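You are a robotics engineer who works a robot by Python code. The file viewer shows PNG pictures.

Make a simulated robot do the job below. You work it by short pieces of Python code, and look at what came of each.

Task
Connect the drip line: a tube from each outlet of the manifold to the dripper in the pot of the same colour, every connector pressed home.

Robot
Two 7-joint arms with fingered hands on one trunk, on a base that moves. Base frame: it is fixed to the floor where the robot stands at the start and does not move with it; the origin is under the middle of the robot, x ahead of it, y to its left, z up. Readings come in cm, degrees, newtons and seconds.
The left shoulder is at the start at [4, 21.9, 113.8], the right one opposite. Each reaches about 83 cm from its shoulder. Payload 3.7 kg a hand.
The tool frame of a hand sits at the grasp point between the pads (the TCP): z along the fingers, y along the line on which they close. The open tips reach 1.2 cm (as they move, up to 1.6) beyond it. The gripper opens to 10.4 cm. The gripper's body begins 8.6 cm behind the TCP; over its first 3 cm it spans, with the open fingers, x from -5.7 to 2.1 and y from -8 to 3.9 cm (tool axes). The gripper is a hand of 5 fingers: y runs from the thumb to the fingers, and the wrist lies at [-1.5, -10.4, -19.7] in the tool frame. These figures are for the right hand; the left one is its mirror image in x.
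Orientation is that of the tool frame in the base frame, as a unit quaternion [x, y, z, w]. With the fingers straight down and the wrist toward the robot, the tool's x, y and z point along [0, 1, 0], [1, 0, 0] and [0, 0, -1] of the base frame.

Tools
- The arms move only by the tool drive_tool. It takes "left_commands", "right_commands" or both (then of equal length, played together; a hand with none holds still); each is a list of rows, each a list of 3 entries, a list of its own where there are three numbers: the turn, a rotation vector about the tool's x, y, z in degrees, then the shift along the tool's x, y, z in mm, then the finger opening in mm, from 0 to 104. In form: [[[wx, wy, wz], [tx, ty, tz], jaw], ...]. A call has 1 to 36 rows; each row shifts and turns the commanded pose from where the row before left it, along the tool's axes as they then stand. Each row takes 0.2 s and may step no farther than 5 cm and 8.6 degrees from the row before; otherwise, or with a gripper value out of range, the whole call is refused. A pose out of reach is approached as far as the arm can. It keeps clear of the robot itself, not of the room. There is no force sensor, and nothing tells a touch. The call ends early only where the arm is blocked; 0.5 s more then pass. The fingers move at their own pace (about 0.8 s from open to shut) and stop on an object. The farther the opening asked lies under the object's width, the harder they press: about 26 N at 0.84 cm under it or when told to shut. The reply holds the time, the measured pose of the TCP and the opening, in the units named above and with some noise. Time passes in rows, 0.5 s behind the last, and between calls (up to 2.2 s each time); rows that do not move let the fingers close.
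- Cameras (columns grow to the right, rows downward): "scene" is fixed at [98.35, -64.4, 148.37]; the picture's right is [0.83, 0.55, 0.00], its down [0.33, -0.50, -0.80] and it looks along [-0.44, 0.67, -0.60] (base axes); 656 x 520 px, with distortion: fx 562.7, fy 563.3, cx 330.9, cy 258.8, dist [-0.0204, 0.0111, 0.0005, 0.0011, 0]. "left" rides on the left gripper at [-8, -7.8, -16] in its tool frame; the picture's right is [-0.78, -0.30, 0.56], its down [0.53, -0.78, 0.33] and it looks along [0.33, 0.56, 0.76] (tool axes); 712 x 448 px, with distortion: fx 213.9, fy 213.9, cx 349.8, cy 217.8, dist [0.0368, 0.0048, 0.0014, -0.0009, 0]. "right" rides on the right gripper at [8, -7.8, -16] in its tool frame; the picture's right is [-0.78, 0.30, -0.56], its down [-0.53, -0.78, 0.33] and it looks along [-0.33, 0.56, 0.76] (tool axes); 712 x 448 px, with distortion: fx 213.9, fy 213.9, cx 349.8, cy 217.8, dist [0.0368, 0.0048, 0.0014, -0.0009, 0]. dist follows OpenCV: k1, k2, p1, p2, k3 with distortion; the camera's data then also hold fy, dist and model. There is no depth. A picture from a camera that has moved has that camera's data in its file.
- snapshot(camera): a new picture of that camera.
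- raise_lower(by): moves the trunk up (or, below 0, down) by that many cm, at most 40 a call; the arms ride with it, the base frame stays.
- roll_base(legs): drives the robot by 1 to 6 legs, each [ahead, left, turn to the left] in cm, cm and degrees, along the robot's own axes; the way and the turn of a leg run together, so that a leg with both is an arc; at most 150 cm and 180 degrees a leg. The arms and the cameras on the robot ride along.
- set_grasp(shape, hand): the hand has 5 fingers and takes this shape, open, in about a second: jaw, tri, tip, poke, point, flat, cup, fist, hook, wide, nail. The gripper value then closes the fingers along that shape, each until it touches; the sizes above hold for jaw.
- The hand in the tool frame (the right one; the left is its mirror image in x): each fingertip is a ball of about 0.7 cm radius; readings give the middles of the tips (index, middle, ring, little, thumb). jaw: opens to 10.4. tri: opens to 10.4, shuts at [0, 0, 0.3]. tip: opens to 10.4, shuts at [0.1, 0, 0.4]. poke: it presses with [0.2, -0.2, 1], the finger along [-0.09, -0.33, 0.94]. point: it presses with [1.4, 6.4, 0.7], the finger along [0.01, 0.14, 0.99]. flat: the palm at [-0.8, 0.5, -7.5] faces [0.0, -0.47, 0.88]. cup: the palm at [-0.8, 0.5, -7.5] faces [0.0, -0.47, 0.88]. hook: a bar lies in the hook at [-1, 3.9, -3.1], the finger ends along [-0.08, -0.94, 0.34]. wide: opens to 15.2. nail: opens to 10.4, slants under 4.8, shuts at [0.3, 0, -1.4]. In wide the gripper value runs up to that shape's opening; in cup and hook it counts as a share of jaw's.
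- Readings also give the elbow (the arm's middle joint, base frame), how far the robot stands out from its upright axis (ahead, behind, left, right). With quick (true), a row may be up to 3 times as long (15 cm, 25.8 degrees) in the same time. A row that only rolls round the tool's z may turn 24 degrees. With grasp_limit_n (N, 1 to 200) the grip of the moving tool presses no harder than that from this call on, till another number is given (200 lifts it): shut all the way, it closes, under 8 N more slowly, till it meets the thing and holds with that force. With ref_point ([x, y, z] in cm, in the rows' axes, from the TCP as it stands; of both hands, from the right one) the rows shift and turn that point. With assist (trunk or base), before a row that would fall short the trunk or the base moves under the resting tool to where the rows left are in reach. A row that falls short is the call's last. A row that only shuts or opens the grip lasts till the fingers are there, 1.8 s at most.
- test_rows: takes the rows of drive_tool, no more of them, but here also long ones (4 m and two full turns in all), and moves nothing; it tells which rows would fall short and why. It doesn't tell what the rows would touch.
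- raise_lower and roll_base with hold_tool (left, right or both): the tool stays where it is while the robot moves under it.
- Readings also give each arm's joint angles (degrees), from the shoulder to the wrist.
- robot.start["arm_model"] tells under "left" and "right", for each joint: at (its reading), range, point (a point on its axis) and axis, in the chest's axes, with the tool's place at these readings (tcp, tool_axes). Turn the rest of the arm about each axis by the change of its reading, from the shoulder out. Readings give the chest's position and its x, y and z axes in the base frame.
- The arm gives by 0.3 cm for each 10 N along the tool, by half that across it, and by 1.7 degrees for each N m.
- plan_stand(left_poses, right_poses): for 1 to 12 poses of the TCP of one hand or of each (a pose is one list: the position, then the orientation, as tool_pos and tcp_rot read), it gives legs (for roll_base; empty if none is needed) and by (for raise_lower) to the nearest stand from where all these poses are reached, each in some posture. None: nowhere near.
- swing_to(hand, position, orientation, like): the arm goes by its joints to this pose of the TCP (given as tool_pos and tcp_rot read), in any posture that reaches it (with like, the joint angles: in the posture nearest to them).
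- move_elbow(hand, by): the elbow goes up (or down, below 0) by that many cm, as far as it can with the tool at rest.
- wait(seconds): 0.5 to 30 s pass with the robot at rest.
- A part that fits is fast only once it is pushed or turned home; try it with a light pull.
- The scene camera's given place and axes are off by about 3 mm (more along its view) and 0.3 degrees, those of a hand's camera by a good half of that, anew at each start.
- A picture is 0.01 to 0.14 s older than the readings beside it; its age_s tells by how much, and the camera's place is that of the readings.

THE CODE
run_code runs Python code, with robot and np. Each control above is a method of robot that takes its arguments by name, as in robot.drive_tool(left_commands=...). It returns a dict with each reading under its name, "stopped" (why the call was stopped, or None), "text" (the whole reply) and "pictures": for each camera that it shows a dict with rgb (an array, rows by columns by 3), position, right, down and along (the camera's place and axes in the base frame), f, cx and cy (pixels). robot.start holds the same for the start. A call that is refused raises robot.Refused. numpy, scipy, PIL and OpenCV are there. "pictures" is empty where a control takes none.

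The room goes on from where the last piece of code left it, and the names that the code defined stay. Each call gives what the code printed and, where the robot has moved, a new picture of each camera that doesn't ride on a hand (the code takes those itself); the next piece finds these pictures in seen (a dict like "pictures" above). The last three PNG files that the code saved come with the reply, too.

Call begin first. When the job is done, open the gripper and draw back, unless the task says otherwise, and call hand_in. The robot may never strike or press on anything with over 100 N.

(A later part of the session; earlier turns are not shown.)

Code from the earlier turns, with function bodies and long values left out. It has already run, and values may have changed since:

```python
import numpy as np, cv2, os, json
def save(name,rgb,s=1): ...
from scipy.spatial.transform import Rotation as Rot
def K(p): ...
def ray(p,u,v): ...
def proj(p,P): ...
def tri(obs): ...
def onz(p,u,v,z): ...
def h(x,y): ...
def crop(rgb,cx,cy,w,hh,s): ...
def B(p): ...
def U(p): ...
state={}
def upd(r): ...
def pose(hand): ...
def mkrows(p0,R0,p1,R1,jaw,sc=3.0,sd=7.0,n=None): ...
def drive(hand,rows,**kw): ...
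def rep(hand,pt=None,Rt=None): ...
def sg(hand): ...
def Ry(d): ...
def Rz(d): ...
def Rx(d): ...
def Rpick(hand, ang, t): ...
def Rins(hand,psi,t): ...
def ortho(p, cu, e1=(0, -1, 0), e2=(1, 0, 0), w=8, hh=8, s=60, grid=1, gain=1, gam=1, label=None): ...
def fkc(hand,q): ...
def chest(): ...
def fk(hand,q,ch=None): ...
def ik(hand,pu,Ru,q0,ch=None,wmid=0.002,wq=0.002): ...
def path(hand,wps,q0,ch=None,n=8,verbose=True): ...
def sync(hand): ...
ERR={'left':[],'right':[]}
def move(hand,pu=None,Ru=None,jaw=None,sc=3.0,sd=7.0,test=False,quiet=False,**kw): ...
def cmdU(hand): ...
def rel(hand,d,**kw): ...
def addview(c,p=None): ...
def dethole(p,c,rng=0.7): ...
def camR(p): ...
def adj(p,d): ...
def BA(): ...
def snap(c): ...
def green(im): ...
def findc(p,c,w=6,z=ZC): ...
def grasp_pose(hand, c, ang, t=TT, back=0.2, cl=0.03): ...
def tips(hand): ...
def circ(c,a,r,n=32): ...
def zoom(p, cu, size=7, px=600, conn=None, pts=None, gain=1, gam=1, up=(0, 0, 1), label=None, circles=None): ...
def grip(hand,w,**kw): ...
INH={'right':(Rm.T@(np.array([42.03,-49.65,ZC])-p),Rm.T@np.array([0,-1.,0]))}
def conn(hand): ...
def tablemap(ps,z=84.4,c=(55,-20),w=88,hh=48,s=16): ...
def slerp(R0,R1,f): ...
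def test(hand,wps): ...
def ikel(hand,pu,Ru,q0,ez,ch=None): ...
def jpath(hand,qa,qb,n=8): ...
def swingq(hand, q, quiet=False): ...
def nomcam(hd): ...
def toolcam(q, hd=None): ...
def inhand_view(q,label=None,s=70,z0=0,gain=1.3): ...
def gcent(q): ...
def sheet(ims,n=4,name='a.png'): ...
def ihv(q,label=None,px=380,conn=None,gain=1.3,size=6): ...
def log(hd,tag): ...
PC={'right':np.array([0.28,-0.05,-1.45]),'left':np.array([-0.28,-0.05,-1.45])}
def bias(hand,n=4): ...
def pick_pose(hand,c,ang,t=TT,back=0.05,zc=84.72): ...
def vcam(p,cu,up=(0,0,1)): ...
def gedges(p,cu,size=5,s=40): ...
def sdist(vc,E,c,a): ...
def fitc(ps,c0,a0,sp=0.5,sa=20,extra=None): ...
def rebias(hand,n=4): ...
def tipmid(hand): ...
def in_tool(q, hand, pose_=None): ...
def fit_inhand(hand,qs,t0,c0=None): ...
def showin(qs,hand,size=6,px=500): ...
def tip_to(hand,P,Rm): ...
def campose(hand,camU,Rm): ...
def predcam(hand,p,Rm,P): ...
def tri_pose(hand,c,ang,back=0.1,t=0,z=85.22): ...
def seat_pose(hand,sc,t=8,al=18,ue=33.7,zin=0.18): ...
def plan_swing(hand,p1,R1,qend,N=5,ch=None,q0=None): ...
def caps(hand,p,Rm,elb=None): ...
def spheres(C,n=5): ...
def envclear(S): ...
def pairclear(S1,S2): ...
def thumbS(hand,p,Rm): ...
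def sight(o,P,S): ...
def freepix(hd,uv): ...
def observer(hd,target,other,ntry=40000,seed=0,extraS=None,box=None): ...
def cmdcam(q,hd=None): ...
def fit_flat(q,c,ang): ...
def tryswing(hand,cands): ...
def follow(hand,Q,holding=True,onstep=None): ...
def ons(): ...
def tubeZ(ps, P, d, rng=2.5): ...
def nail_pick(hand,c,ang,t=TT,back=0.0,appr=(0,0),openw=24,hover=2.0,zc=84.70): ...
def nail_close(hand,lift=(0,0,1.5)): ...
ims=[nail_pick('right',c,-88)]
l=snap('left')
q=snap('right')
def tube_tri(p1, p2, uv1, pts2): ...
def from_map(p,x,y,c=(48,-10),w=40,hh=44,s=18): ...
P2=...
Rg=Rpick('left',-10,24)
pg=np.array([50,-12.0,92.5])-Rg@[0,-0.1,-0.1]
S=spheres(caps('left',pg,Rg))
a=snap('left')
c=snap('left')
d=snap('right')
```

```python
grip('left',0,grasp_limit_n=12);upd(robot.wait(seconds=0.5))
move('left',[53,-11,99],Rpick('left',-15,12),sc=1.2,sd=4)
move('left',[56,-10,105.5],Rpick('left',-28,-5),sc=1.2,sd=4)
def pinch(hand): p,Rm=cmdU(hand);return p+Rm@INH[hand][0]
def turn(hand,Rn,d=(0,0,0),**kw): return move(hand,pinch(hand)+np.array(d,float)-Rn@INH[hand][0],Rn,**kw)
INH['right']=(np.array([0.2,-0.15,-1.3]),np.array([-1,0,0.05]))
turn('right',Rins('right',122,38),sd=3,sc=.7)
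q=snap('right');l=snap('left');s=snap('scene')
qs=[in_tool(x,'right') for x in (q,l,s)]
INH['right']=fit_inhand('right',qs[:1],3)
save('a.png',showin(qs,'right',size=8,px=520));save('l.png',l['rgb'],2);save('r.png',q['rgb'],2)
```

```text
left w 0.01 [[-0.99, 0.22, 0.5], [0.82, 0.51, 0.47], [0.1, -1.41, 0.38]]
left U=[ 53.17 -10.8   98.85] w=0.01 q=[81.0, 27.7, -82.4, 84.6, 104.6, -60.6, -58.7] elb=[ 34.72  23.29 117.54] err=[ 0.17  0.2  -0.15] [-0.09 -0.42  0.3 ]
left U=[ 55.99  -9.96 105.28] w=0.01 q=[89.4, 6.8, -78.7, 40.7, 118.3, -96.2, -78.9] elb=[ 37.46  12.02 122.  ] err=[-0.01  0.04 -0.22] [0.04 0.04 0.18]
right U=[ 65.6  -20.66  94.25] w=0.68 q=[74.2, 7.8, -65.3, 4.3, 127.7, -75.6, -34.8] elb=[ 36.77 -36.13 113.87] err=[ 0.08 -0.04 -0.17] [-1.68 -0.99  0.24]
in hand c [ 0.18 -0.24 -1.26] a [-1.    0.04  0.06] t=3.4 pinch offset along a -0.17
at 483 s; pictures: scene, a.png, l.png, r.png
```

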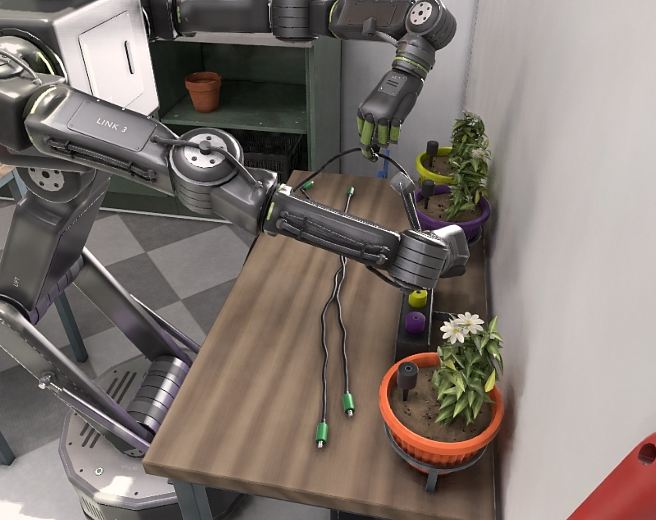

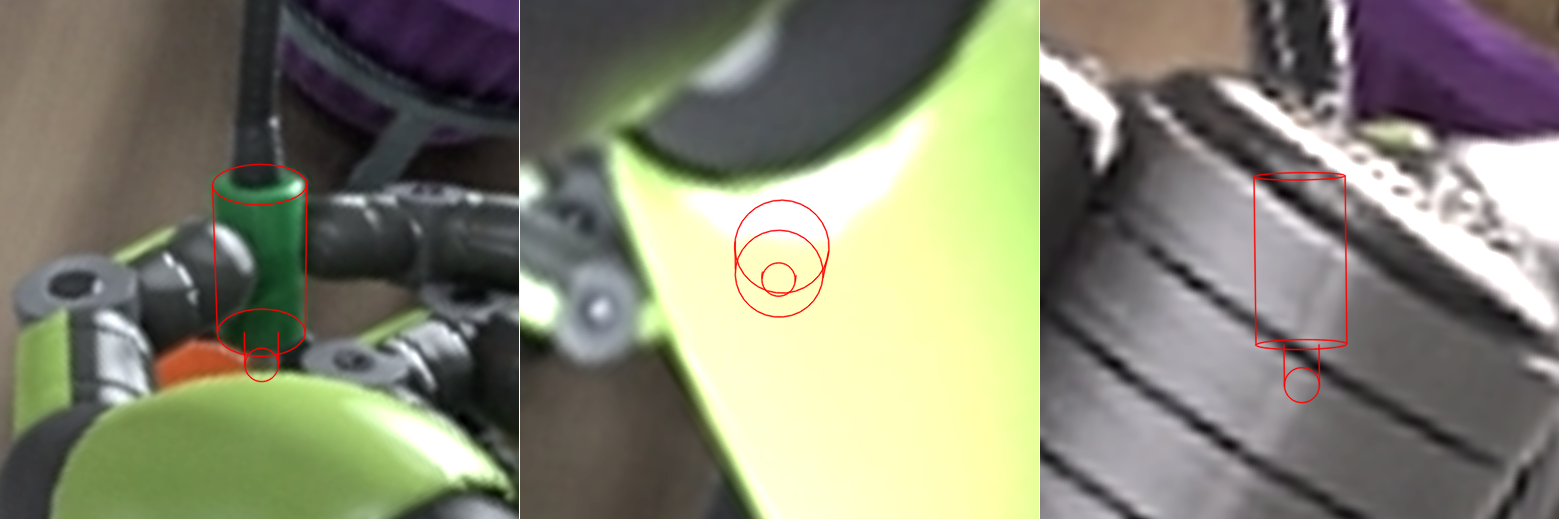

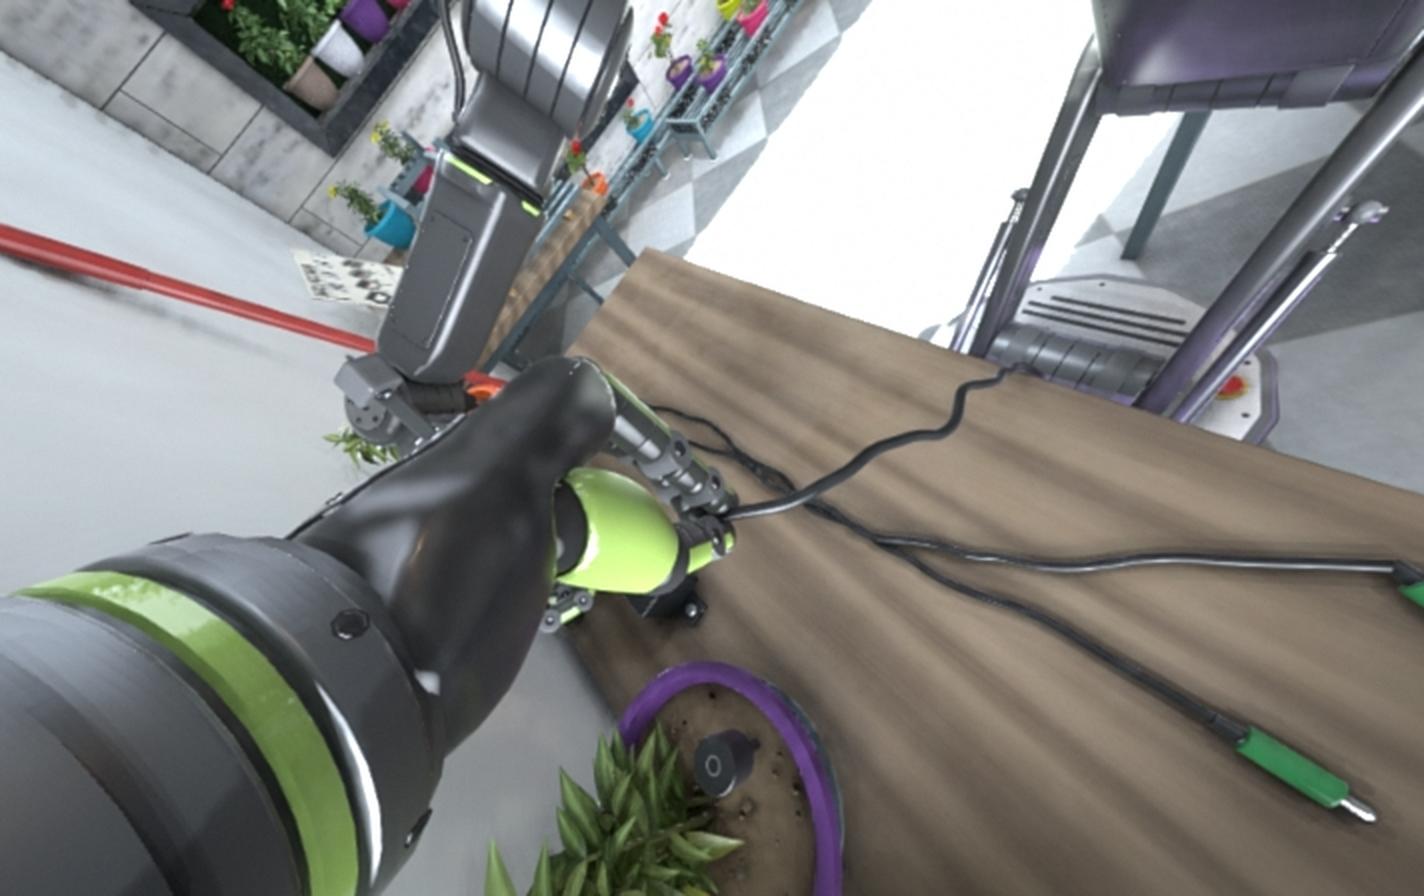

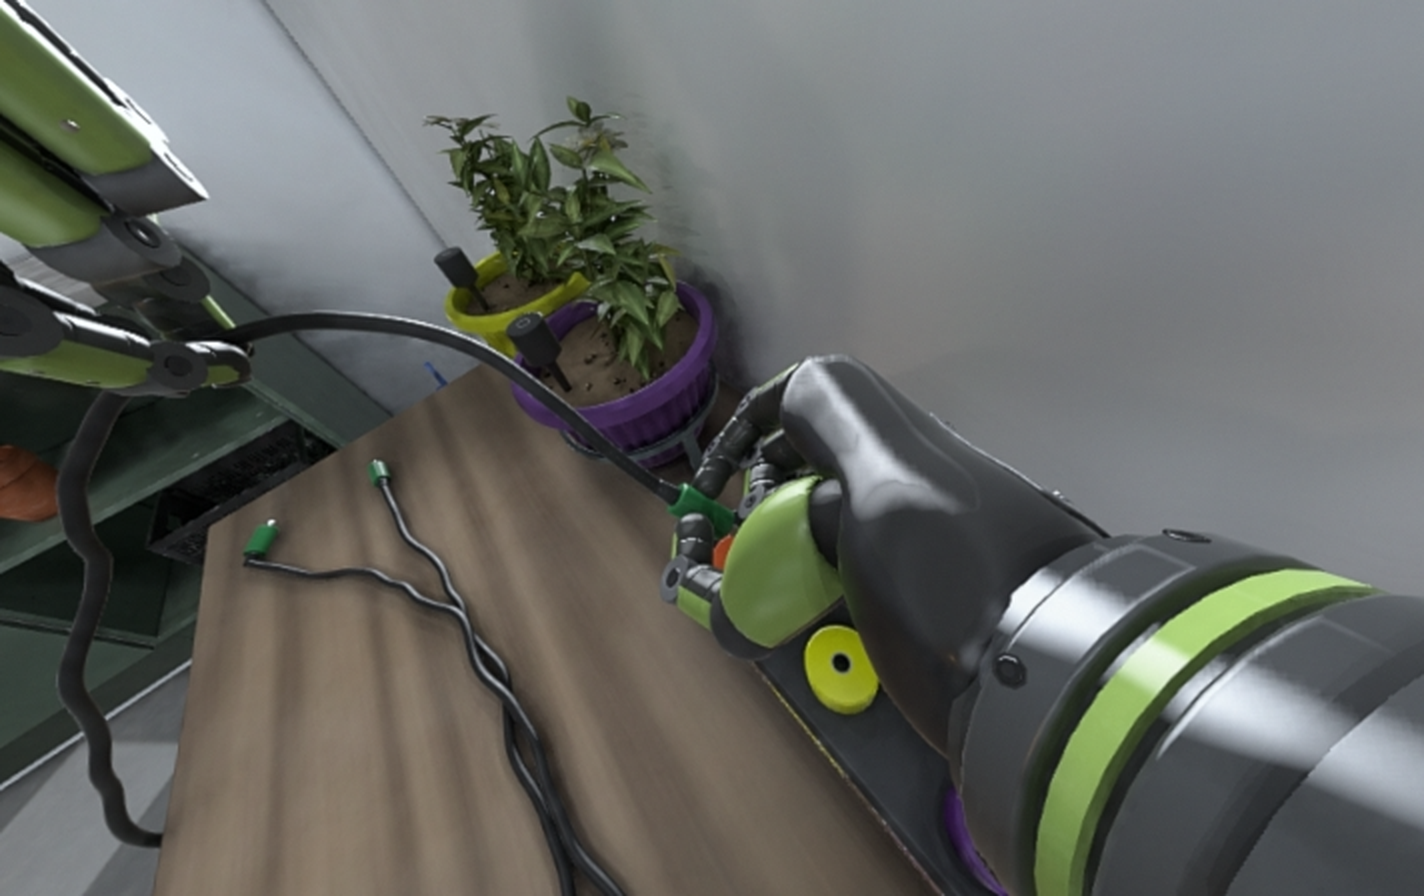

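```python
rel('right',[-0.5,0.5,1],sc=.7,quiet=True) if False else None
r=upd(robot.roll_base(legs=[[6,0,0]],hold_tool='both'));print(r['text'].split('\n')[-1]);rep('right');rep('left')
r=upd(robot.raise_lower(by=-3,hold_tool='both'));rep('right');rep('left');print(chest())
sync('right');sync('left');ERR['right']=[];ERR['left']=[]
q=snap('right');save('r.png',q['rgb'],2)
```

```text
cut short: leg 1
right U=[ 65.6  -20.61  94.1 ] w=0.68 q=[74.7, 6.2, -64.9, 0.7, 127.6, -76.7, -36.5] elb=[ 37.39 -35.26 114.16]
left U=[ 55.95  -9.96 105.27] w=0.01 q=[89.7, 7.5, -79.8, 42.1, 119.5, -95.4, -78.4] elb=[ 37.92  12.48 122.07]
right U=[ 65.78 -20.75  94.1 ] w=0.67 q=[75.0, 6.7, -67.8, 1.6, 130.2, -76.6, -35.7] elb=[ 37.08 -35.44 113.98]
left U=[ 55.97  -9.97 105.26] w=0.01 q=[90.2, 7.4, -79.7, 41.8, 119.7, -95.8, -78.2] elb=[ 37.9   12.08 122.26]
(array([  2.76, -11.96, 121.32]), array([[ 1.  , -0.01,  0.  ],
       [ 0.01,  1.  , -0.  ],
       [-0.  ,  0.  ,  1.  ]]))
at 485 s; pictures: scene, r.png
```

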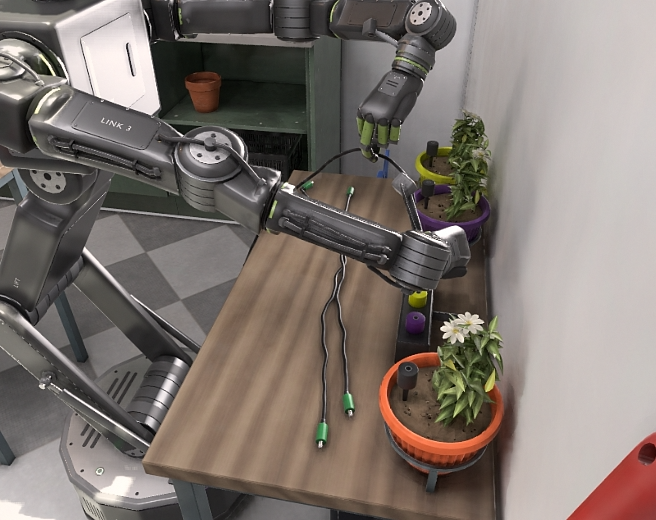

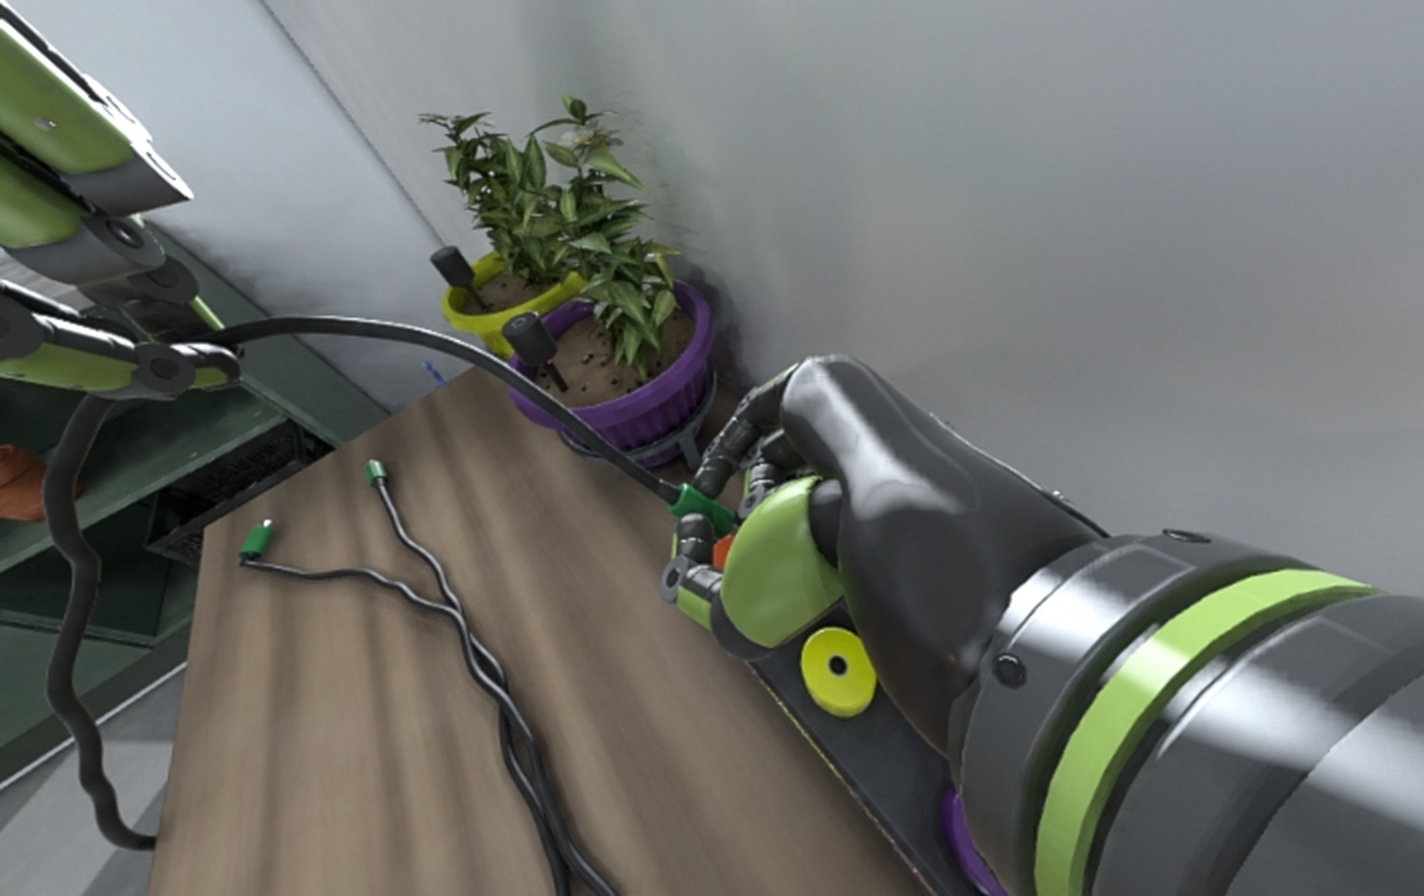

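```python
rel('left',[-1,0.5,1],sc=1)
turn('right',Rins('right',118,48),d=[-2,0.5,1],sd=3,sc=.7)
r=upd(robot.roll_base(legs=[[6,0,0]],hold_tool='both'));print(r['text'].split('\n')[-1]);rep('right');rep('left')
r=upd(robot.raise_lower(by=-3,hold_tool='both'));print(r['text'].split('\n')[-1]);rep('right');rep('left');print(chest())
sync('right');sync('left');ERR['right']=[];ERR['left']=[]
```

```text
left U=[ 54.9   -9.42 106.17] w=0.01 q=[90.3, 10.5, -78.9, 48.1, 119.9, -95.2, -74.9] elb=[ 37.7   13.69 121.91] err=[-0.07  0.05 -0.09] [-0.    0.   -0.11]
right U=[ 63.61 -20.15  95.12] w=0.61 q=[68.9, 29.7, -70.6, 55.6, 116.6, -53.6, -7.1] elb=[ 33.37 -47.42 111.26] err=[-0.3   0.21  0.13] [0.31 0.24 0.06]
chest axes: [[0.9187, 0.3949, -0.0027], [-0.3949, 0.9187, 0.0007], [0.0028, 0.0004, 1.0]]
right U=[ 63.4  -20.23  95.05] w=0.64 q=[64.3, 40.4, -72.3, 77.0, 111.7, -45.8, 2.8] elb=[ 35.4  -52.74 111.59]
left U=[ 54.71  -9.45 106.27] w=0.01 q=[86.9, 20.6, -76.8, 72.9, 118.8, -88.5, -62.2] elb=[ 42.33  19.77 120.96]
chest axes: [[0.9187, 0.3949, -0.0033], [-0.3949, 0.9187, 0.0007], [0.0033, 0.0006, 1.0]]
right U=[ 63.44 -20.24  95.04] w=0.65 q=[67.4, 41.5, -72.3, 79.2, 111.3, -47.4, 6.5] elb=[ 35.63 -53.39 110.12]
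left U=[ 54.75  -9.35 106.25] w=0.01 q=[89.7, 20.1, -75.5, 71.7, 120.4, -91.0, -60.8] elb=[ 42.62  19.18 119.34]
(array([  8.56, -12.04, 119.09]), array([[ 1., -0.,  0.],
       [ 0.,  1., -0.],
       [-0.,  0.,  1.]]))
at 491 s; pictures: scene
```

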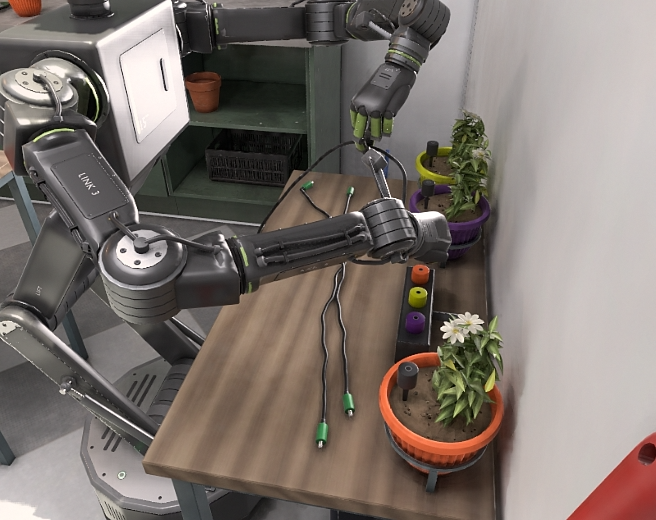

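```python
Rg=Rpick('left',-35,-25);pg=np.array([58.3,-14.5,112.])
S=spheres(caps('left',pg,Rg));print(envclear(S),pairclear(S,spheres(caps('right',*cmdU('right'),U(state['right_elbow'])))))
test('left',[(pg,Rg)])
move('left',pg,Rg,sc=1,sd=4)
ims=[];log('right','before')
grip('right',0,grasp_limit_n=3);upd(robot.wait(seconds=1.5));log('right','3N')
q=snap('right');INH['right']=fit_inhand('right',[toolcam(q)],15)
ims.append(showin([toolcam(q)],'right',px=380));sheet(ims);save('r.png',q['rgb'],2)
```

```text
1.0012835699325082 4.98667305457982
3 left hand would fall short: row 3 (row 3: joint 6 at its end (1 is at the shoulder); short by 2.5 cm and 6.0 degrees; no clear posture reaches the last pose from here; it does with the base 10.0 cm ahead and 0.0 to the left; it does with the tool turned by [-6.0, -29.0, 0.0] degrees about the base axes; with assist the robot looks for a place from which the rows are in reach)
left U=[ 57.55 -12.92 110.42] w=0.01 q=[98.4, -8.5, -84.1, 19.7, 127.7, -114.8, -75.8] elb=[ 42.8    3.75 124.28] err=[-0.75  1.58 -1.58] [-3.05 -5.34  2.6 ]
clock: 493.3
left_tool_pos: [58.02, 10.59, 110.42]
left_tcp_rot: [0.983, -0.08, -0.163, -0.017]
left_width: 0.01
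left_shape: tri
left_fingertips: [[-0.89, 0.13, 0.47], [0.75, 0.31, 0.39], [2.5, -0.53, -6.58], [3.7, -0.49, -7.12], [-0.15, -0.87, 0.4]]
left_joint angles: [98.4, -8.5, -84.1, 19.7, 127.7, -114.8, -75.8]
left_elbow: [37.93, 20.17, 124.28]
left hand out of reach, approached as far as the arm can: row 7 (row 7: joint 6 at its end (1 is at the shoulder); short by 0.7 cm and 2.0 degrees)
right_tool_pos: [66.25, 6.19, 95.03]
right_tcp_rot: [0.311, 0.879, 0.121, -0.342]
right_width: 0.63
right_shape: nail
right_fingertips: [[0.39, 0.9, -1.4], [-0.98, -0.25, -5.79], [-2.49, -0.36, -6.54], [-3.65, -0.55, -7.07], [0.41, -1.27, -1.42]]
right_joint angles: [67.1, 41.4, -72.4, 79.1, 111.3, -47.1, 6.2]
right_elbow: [53.4, -34.89, 110.16]
left joints allow a turn about the tool's z of: [0.0, -180.0]
trunk travel left (down, up): [-42.7, 4.4]
robot x, y, heading: [11.8, -7.63, 23.3]
stands out: [67.7, 32.1, 27.9, 49.0]
chest position: [12.66, -7.77, 119.25]
chest axes: [[0.9187, 0.395, -0.0035], [-0.395, 0.9187, 0.0011], [0.0037, 0.0004, 1.0]]
Traceback (most recent call last):
  File "code82", line 5, in <module>
    move('left',pg,Rg,sc=1,sd=4)
    ~~~~^^^^^^^^^^^^^^^^^^^^^^^^
  File "code14", line 18, in move
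    print(r['text']);sync(hand);raise RuntimeError('stopped/short')
                                ^^^^^^^^^^^^^^^^^^^^^^^^^^^^^^^^^^^
RuntimeError: stopped/short
at 493 s; pictures: scene
```

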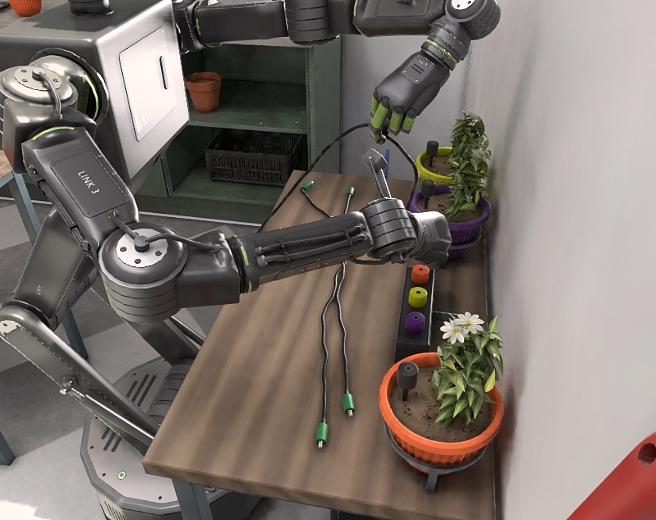

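```python
Rg=Rpick('left',-25,2);pg=np.array([57.5,-14.5,110.5])
test('left',[(pg,Rg)])
move('left',pg,Rg,sc=1,sd=4)
ims=[];log('right','before')
grip('right',0,grasp_limit_n=3);upd(robot.wait(seconds=1.5));log('right','3N')
q=snap('right');INH['right']=fit_inhand('right',[toolcam(q)],15)
ims.append(showin([toolcam(q)],'right',px=380));sheet(ims);save('r.png',q['rgb'],2)
```

```text
3 every row is in reach
left U=[ 57.11 -14.62 110.29] w=0.01 q=[98.3, 14.2, -82.2, 65.9, 125.4, -82.7, -62.5] elb=[ 42.69  16.03 123.54] err=[-0.39 -0.12 -0.21] [-0.24 -0.09 -0.52]
before 495.2 0.63 (array([349.73, 254.02]), 405) [[0.39, 0.9, -1.4], [-0.98, -0.25, -5.79], [0.42, -1.3, -1.46]]
right w 0.67 [[0.35, 1.11, -1.33], [-0.98, -0.25, -5.79], [0.31, -1.31, -1.49]]
code33:25: RuntimeWarning: Mean of empty slice.
  return np.round([xx[m].mean(),yy[m].mean()],2),int(m.sum())
numpy/_core/_methods.py:144: RuntimeWarning: invalid value encountered in scalar divide
  ret = ret.dtype.type(ret / rcount)
3N 497.4 0.0 (array([nan, nan]), 0) [[0.49, 0.4, -1.3], [-0.83, -0.27, -5.14], [0.3, -0.71, -1.39]]
in hand c [ 0.26 -0.16 -1.31] a [-0.97 -0.    0.26] t=15.0 pinch offset along a -0.14
at 498 s; pictures: scene, a.png, r.png
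```

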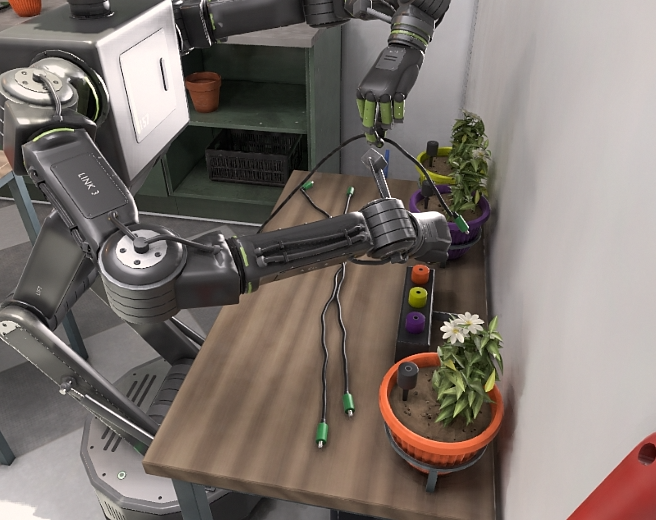

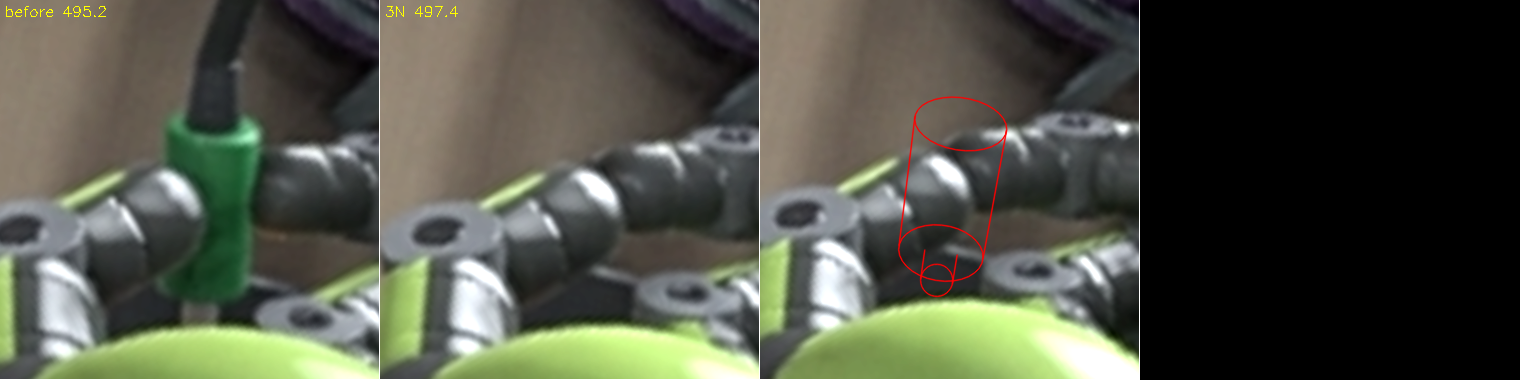

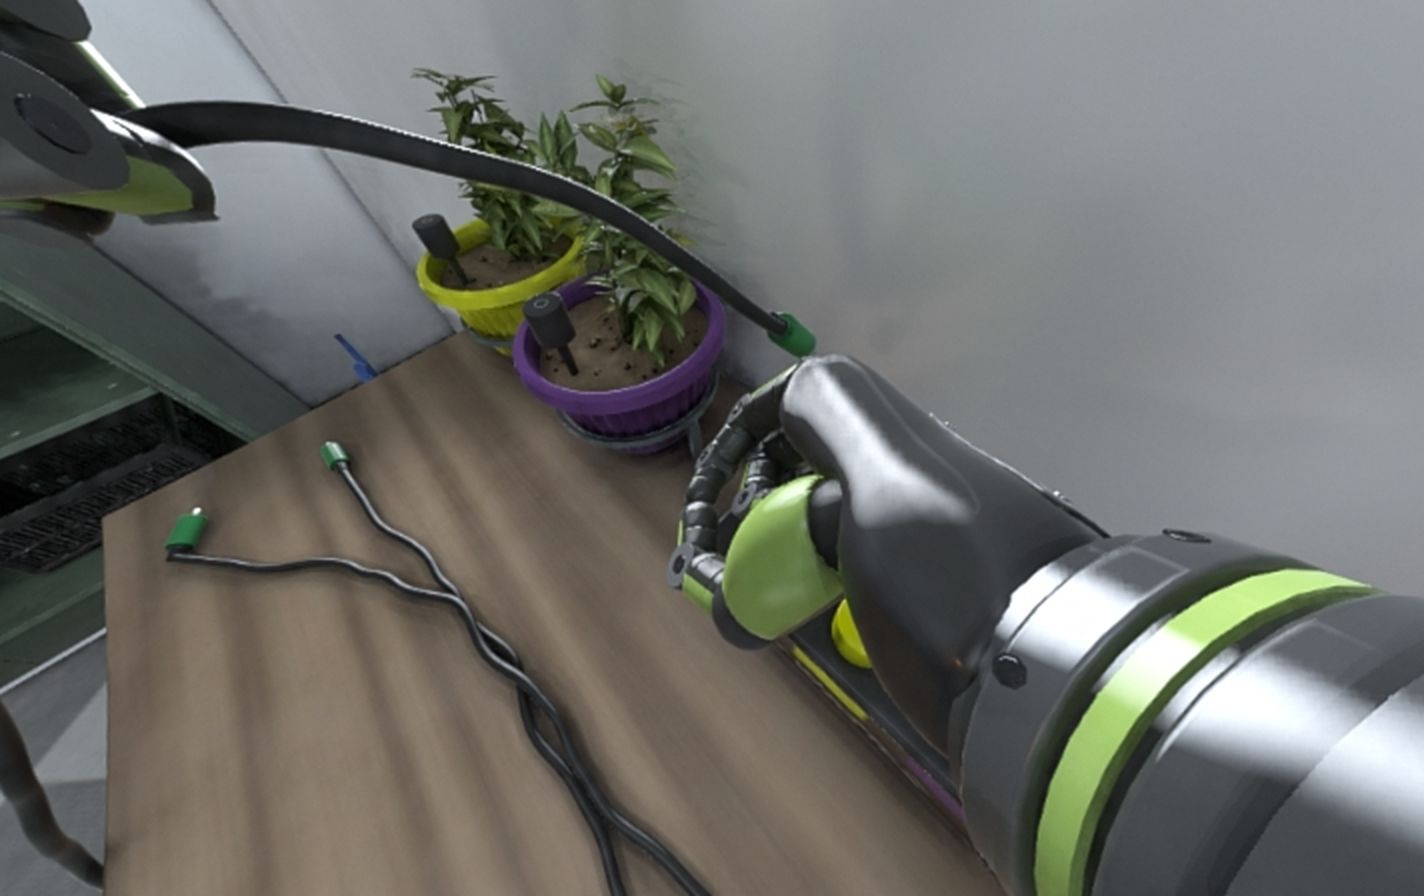

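```python
grip('right',30,grasp_limit_n=200)
move('right',[60,-34,101],Rins('right',122,55),sc=1.5)
move('left',[47,-12,112],Rpick('left',-35,0),sc=1.0,sd=3)
upd(robot.wait(seconds=2))
q1=cmdcam(snap('right'));s1=snap('scene')
save('r.png',q1['rgb'],2)
```

```text
right w 3.03 [[0.17, 2.24, -1.48], [-0.83, -0.49, -4.67], [0.2, -2.33, -1.46]]
right U=[ 59.82 -34.21 101.05] w=3.03 q=[72.3, 58.6, -67.7, 83.9, 117.4, -63.0, -4.0] elb=[ 29.6  -59.96 114.01] err=[-0.18 -0.21  0.05] [-0.27  0.1   0.06]
left U=[ 46.63 -11.89 111.87] w=0.01 q=[100.3, 24.3, -80.6, 90.8, 130.3, -82.0, -55.6] elb=[ 41.1   21.55 124.66] err=[-0.37  0.11 -0.13] [-0.41 -0.03 -0.17]
at 508 s; pictures: scene, r.png
```

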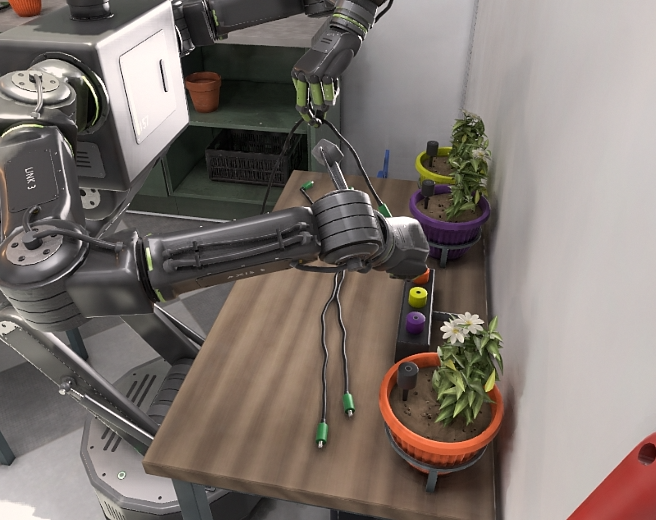

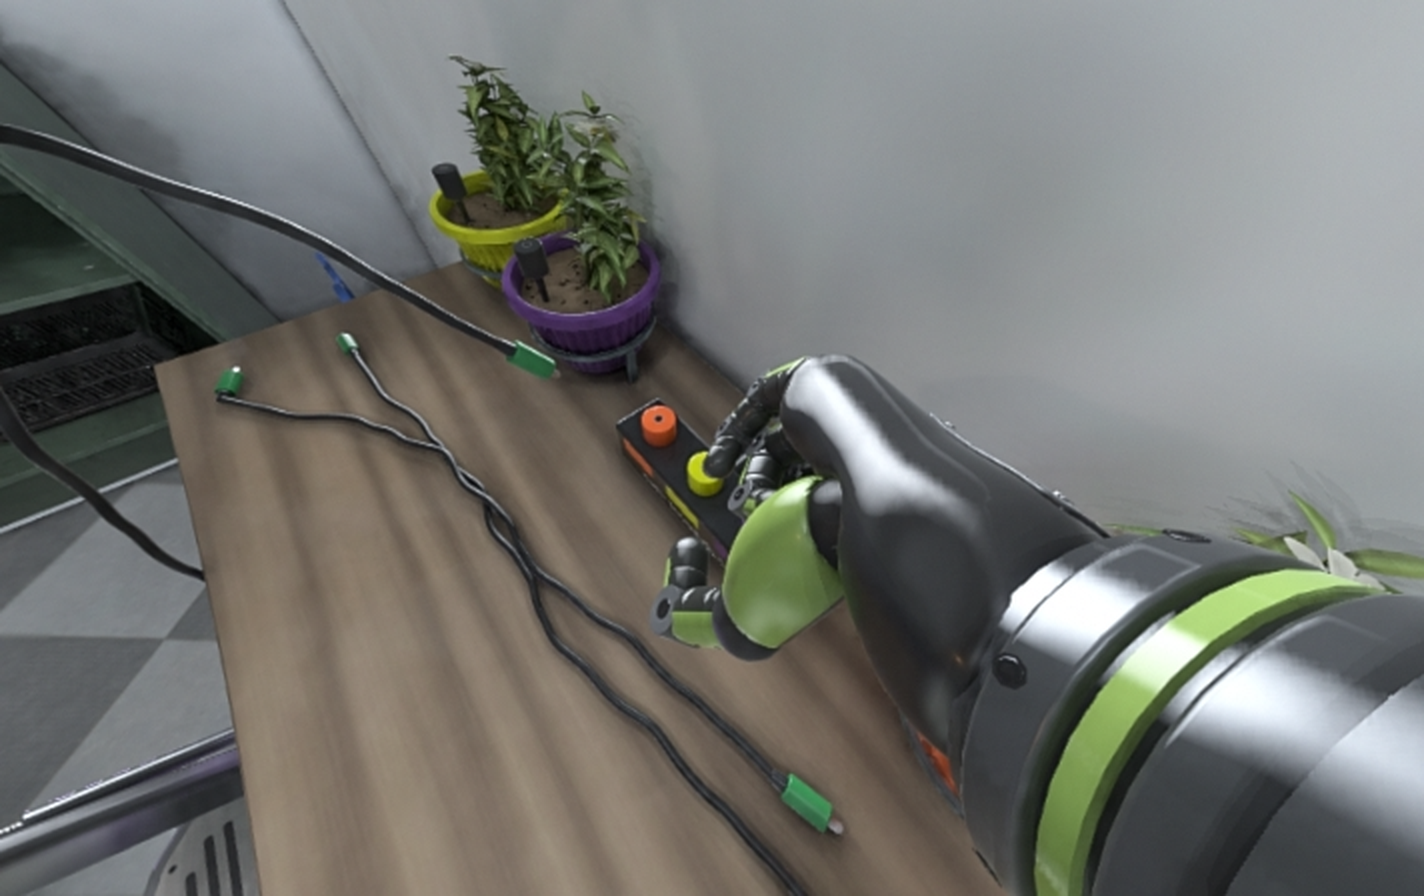

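```python
X=U(tri([(q1,*h(533,359)),(s1,386,212)])[0]);print(X)
Rv=Rins('right',75,35);pv=np.array([57,-33,96.])
print(predcam('right',pv,Rv,X),envclear(spheres(caps('right',pv,Rv))))
test('right',[(pv,Rv)])
move('right',pv,Rv,sc=1.5)
q2=cmdcam(snap('right'));s2=snap('scene');l2_=cmdcam(snap('left'))
save('a.png',np.hstack([zoom(x,X,size=8,px=380,gain=1.3) for x in (q1,q2,s2,l2_)]))
```

```text
[ 59.83 -18.8   99.25]
[210.33 234.4 ] 4.38178879965117
6 every row is in reach
right U=[ 57.11 -32.97  96.16] w=3.03 q=[48.4, 76.4, -68.2, 117.8, 44.4, -17.3, 98.6] elb=[ 19.69 -64.01 113.28] err=[0.11 0.03 0.16] [0.05 0.19 0.24]
at 510 s; pictures: scene, a.png
```

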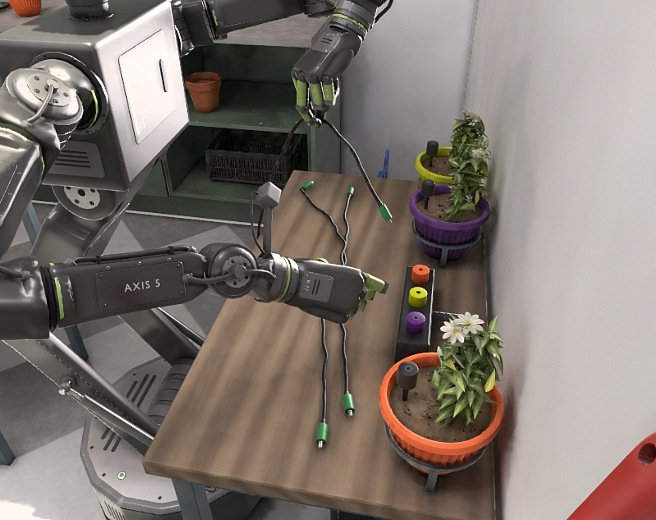

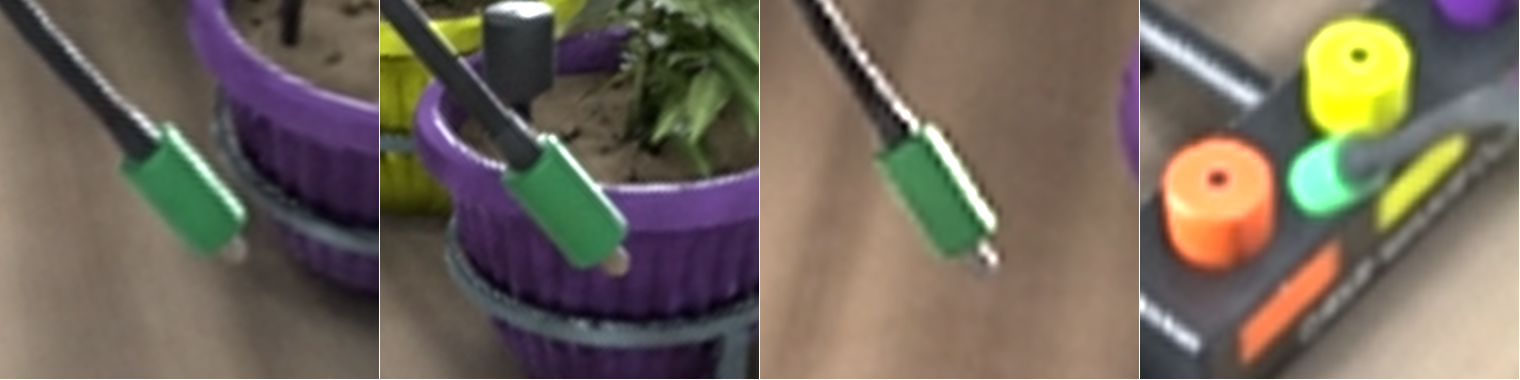

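```python
def unzoom(p,cu,x,y,size=8,px=380,up=(0,0,1)):
    o,d,D,e1,e2=vcam(p,cu,up);s=px/size
    return proj(p,B(np.array(cu)+e1*(x-px/2)/s-e2*(y-px/2)/s))
def triz(lst,cu,**k):
    X,e=tri([(p,*unzoom(p,cu,x,y,**k)) for p,x,y in lst]);return U(X),e
A,e=triz([(q1,147,143),(q2,150,158),(s2,143,138),(l2_,218,165)],X);Tp,e2=triz([(q1,232,252),(q2,237,262),(s2,228,260)],X)
print(A,e,Tp,e2,np.linalg.norm(Tp-A))
a=(Tp-A)/np.linalg.norm(Tp-A);c=A+1.3*a
c,a=fitc([q1,q2,s2,l2_],c,a);print(c,a,np.degrees(np.arctan2(a[1],a[0])),np.degrees(np.arccos(-a[2])))
save('a.png',np.hstack([zoom(x,c,size=8,px=380,gain=1.3,conn=(c,a)) for x in (q1,q2,s2,l2_)]))
```

```text
[ 58.93 -18.8  100.49] [0.15, 0.25, 0.09, 0.2] [ 60.66 -19.28  97.68] [0.03, 0.18, 0.14] 3.339798817156554
[ 59.7  -18.88  99.17] [ 0.53 -0.1  -0.84] -10.756803074787223 32.42692835374606
at 510 s; pictures: a.png
```

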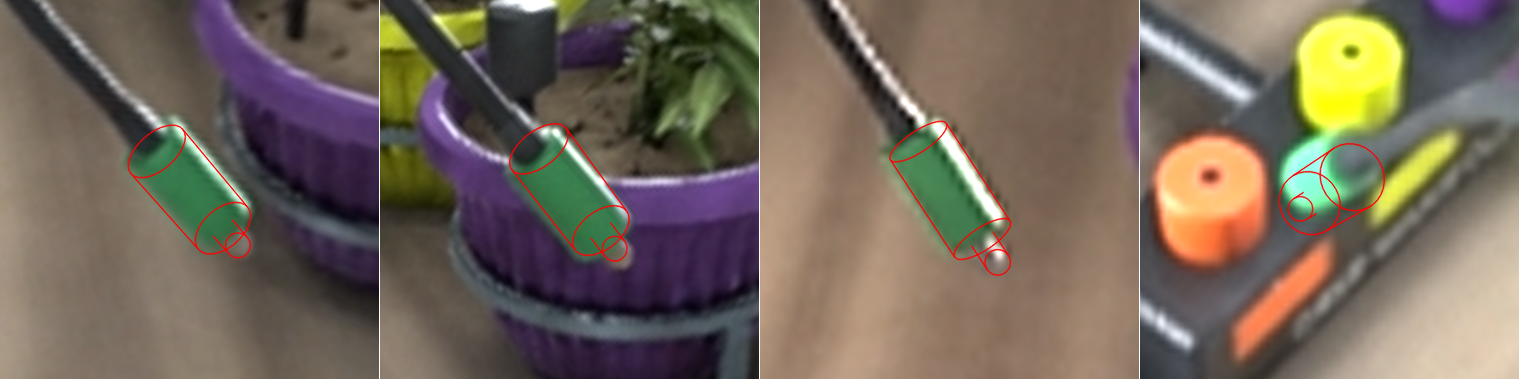

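```python
def align(Rf,a_tool,a):
    v=Rf@a_tool;ax=np.cross(v,a);n=np.linalg.norm(ax)
    return Rot.from_rotvec(ax/n*np.arctan2(n,v@a)).as_matrix()@Rf
def atool(hand,t): return np.array([-sg(hand)*np.cos(np.radians(t)),0,np.sin(np.radians(t))])
at=atool('right',28);Rg=align(Rins('right',122,40),at,a);pg=c-Rg@np.array([0.28,-0.1,-1.45])
dd=Rg@np.array([np.sin(np.radians(28)),0,np.cos(np.radians(28))])
print(Rg,pg,envclear(spheres(caps('right',pg,Rg))),pairclear(spheres(caps('right',pg,Rg)),spheres(caps('left',*cmdU('left'),U(state['left_elbow'])))))
test('right',[(pg-dd*6,Rg),(pg,Rg)])
move('right',pg-dd*6,Rg,sc=1.5,jaw=32)
move('right',pg-dd*2.5,Rg,sc=1)
q3=cmdcam(snap('right'));s3=snap('scene')
move('right',pg,Rg,sc=.6)
q4=cmdcam(snap('right'));s4=snap('scene');l4=cmdcam(snap('left'))
print(bias('right',3))
save('a.png',np.hstack([zoom(x,c,size=8,px=380,gain=1.3,conn=(c,a),pts=tips('right')[[0,2]] if i else None) for i,x in enumerate((q3,q4,s4,l4))]))
```

```text
[[-0.68  0.72 -0.16]
 [ 0.47  0.59  0.66]
 [ 0.57  0.38 -0.73]] [ 59.73 -17.99  97.98] 4.4915219814532 9.987424452851078
9 every row is in reach
right U=[ 62.49 -22.91 100.23] w=3.17 q=[60.6, 47.4, -60.3, 83.3, 125.7, -47.4, -24.6] elb=[ 32.44 -55.65 108.38] err=[ 0.01 -0.1  -0.04] [ 0.05  0.23 -0.1 ]
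right U=[ 60.91 -19.91  98.92] w=3.17 q=[59.0, 46.8, -62.8, 88.1, 122.8, -41.5, -22.0] elb=[ 32.81 -55.82 108.03] err=[ 0.04  0.08 -0.01] [0.07 0.19 0.01]
right U=[ 59.79 -18.13  97.95] w=3.17 q=[58.1, 46.2, -64.5, 91.3, 119.9, -37.8, -19.2] elb=[ 32.51 -55.18 107.74] err=[ 0.06 -0.14 -0.03] [ 0.05  0.23 -0.1 ]
[ 0.03 -0.05 -0.03]
at 516 s; pictures: scene, a.png
```

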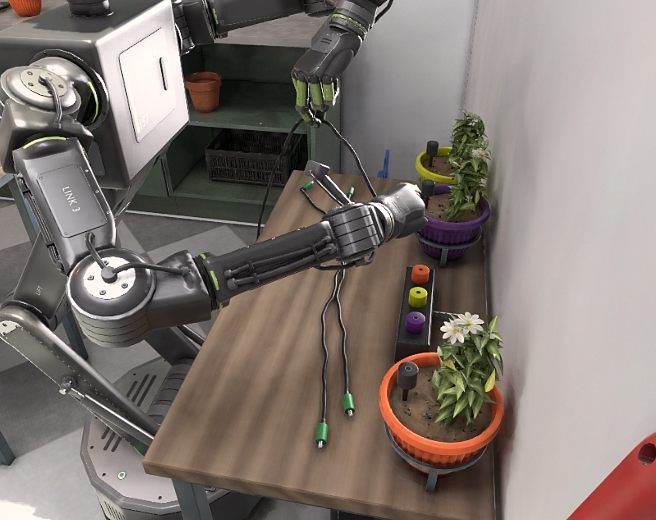

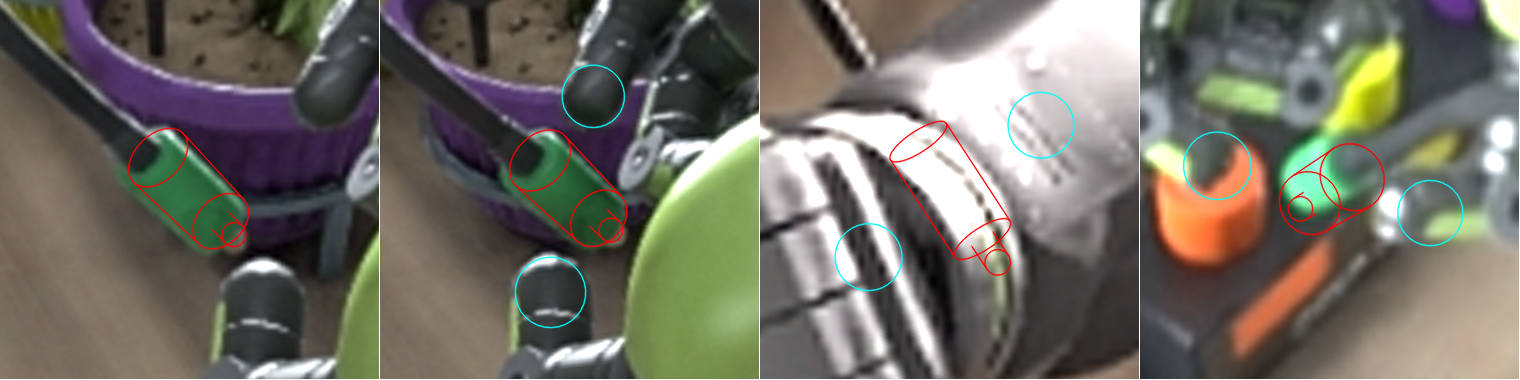

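```python
save('a.png',np.hstack([zoom(in_tool(l4,'right'),PC['right'],size=7,px=700,up=(0,0,-1),gain=1.0),zoom(toolcam(q4),PC['right'],size=7,px=700,up=(1,0,0),gain=1.4,conn=(PC['right'],at))]))
print(U(in_tool(l4,'right')['position']))
```

```text
[35.03 10.74 -8.34]
at 516 s; pictures: a.png
```

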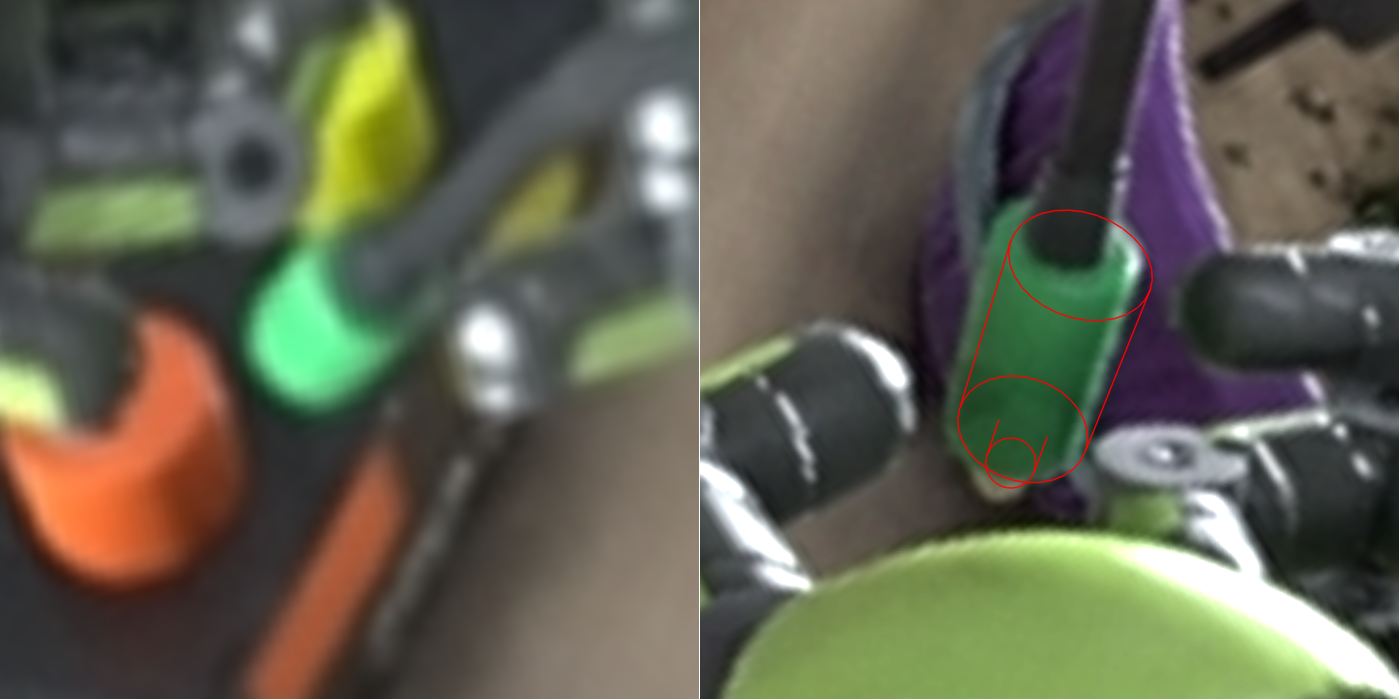

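```python
rel('right',Rg@np.array([0.15,-0.25,-0.3]),sc=.5)
l4=cmdcam(snap('left'));ims=[zoom(in_tool(l4,'right'),PC['right'],size=7,px=380,up=(0,0,-1))]
log('right','open');grip('right',0,grasp_limit_n=5);upd(robot.wait(seconds=1));log('right','shut')
l4=cmdcam(snap('left'));ims.append(zoom(in_tool(l4,'right'),PC['right'],size=7,px=380,up=(0,0,-1)))
grip('right',0,grasp_limit_n=200);upd(robot.wait(seconds=1));log('right','firm')
q=snap('right');INH['right']=fit_inhand('right',[toolcam(q)],26);ims.append(showin([toolcam(q)],'right',px=380))
sheet(ims)
```

```text
right U=[ 59.55 -18.55  98.18] w=3.17 q=[58.0, 47.0, -64.2, 92.0, 120.0, -37.8, -19.1] elb=[ 32.05 -55.83 108.17] err=[ 0.06 -0.29 -0.01] [ 0.05  0.23 -0.1 ]
open 516.7 3.17 (array([349.92, 251.97]), 452) [[0.18, 2.37, -1.34], [-0.83, -0.49, -4.67], [0.25, -2.4, -1.51]]
right w 0.79 [[0.48, 1.03, -1.24], [-0.75, -0.3, -5.42], [0.32, -1.42, -1.45]]
shut 519.6 0.79 (array([349.16, 250.48]), 401) [[0.48, 1.03, -1.24], [-0.78, -0.18, -5.7], [0.32, -1.42, -1.45]]
right w 0.65 [[0.33, 0.84, -1.42], [-0.77, -0.27, -5.67], [0.23, -1.38, -1.62]]
firm 521.3 0.61 (array([350.03, 250.95]), 377) [[0.45, 0.95, -1.3], [-0.85, -0.22, -5.82], [0.28, -1.29, -1.5]]
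in hand c [ 0.54 -0.12 -1.56] a [-0.95  0.03  0.31] t=18.1 pinch offset along a 0.22
at 521 s; pictures: scene, a.png
```

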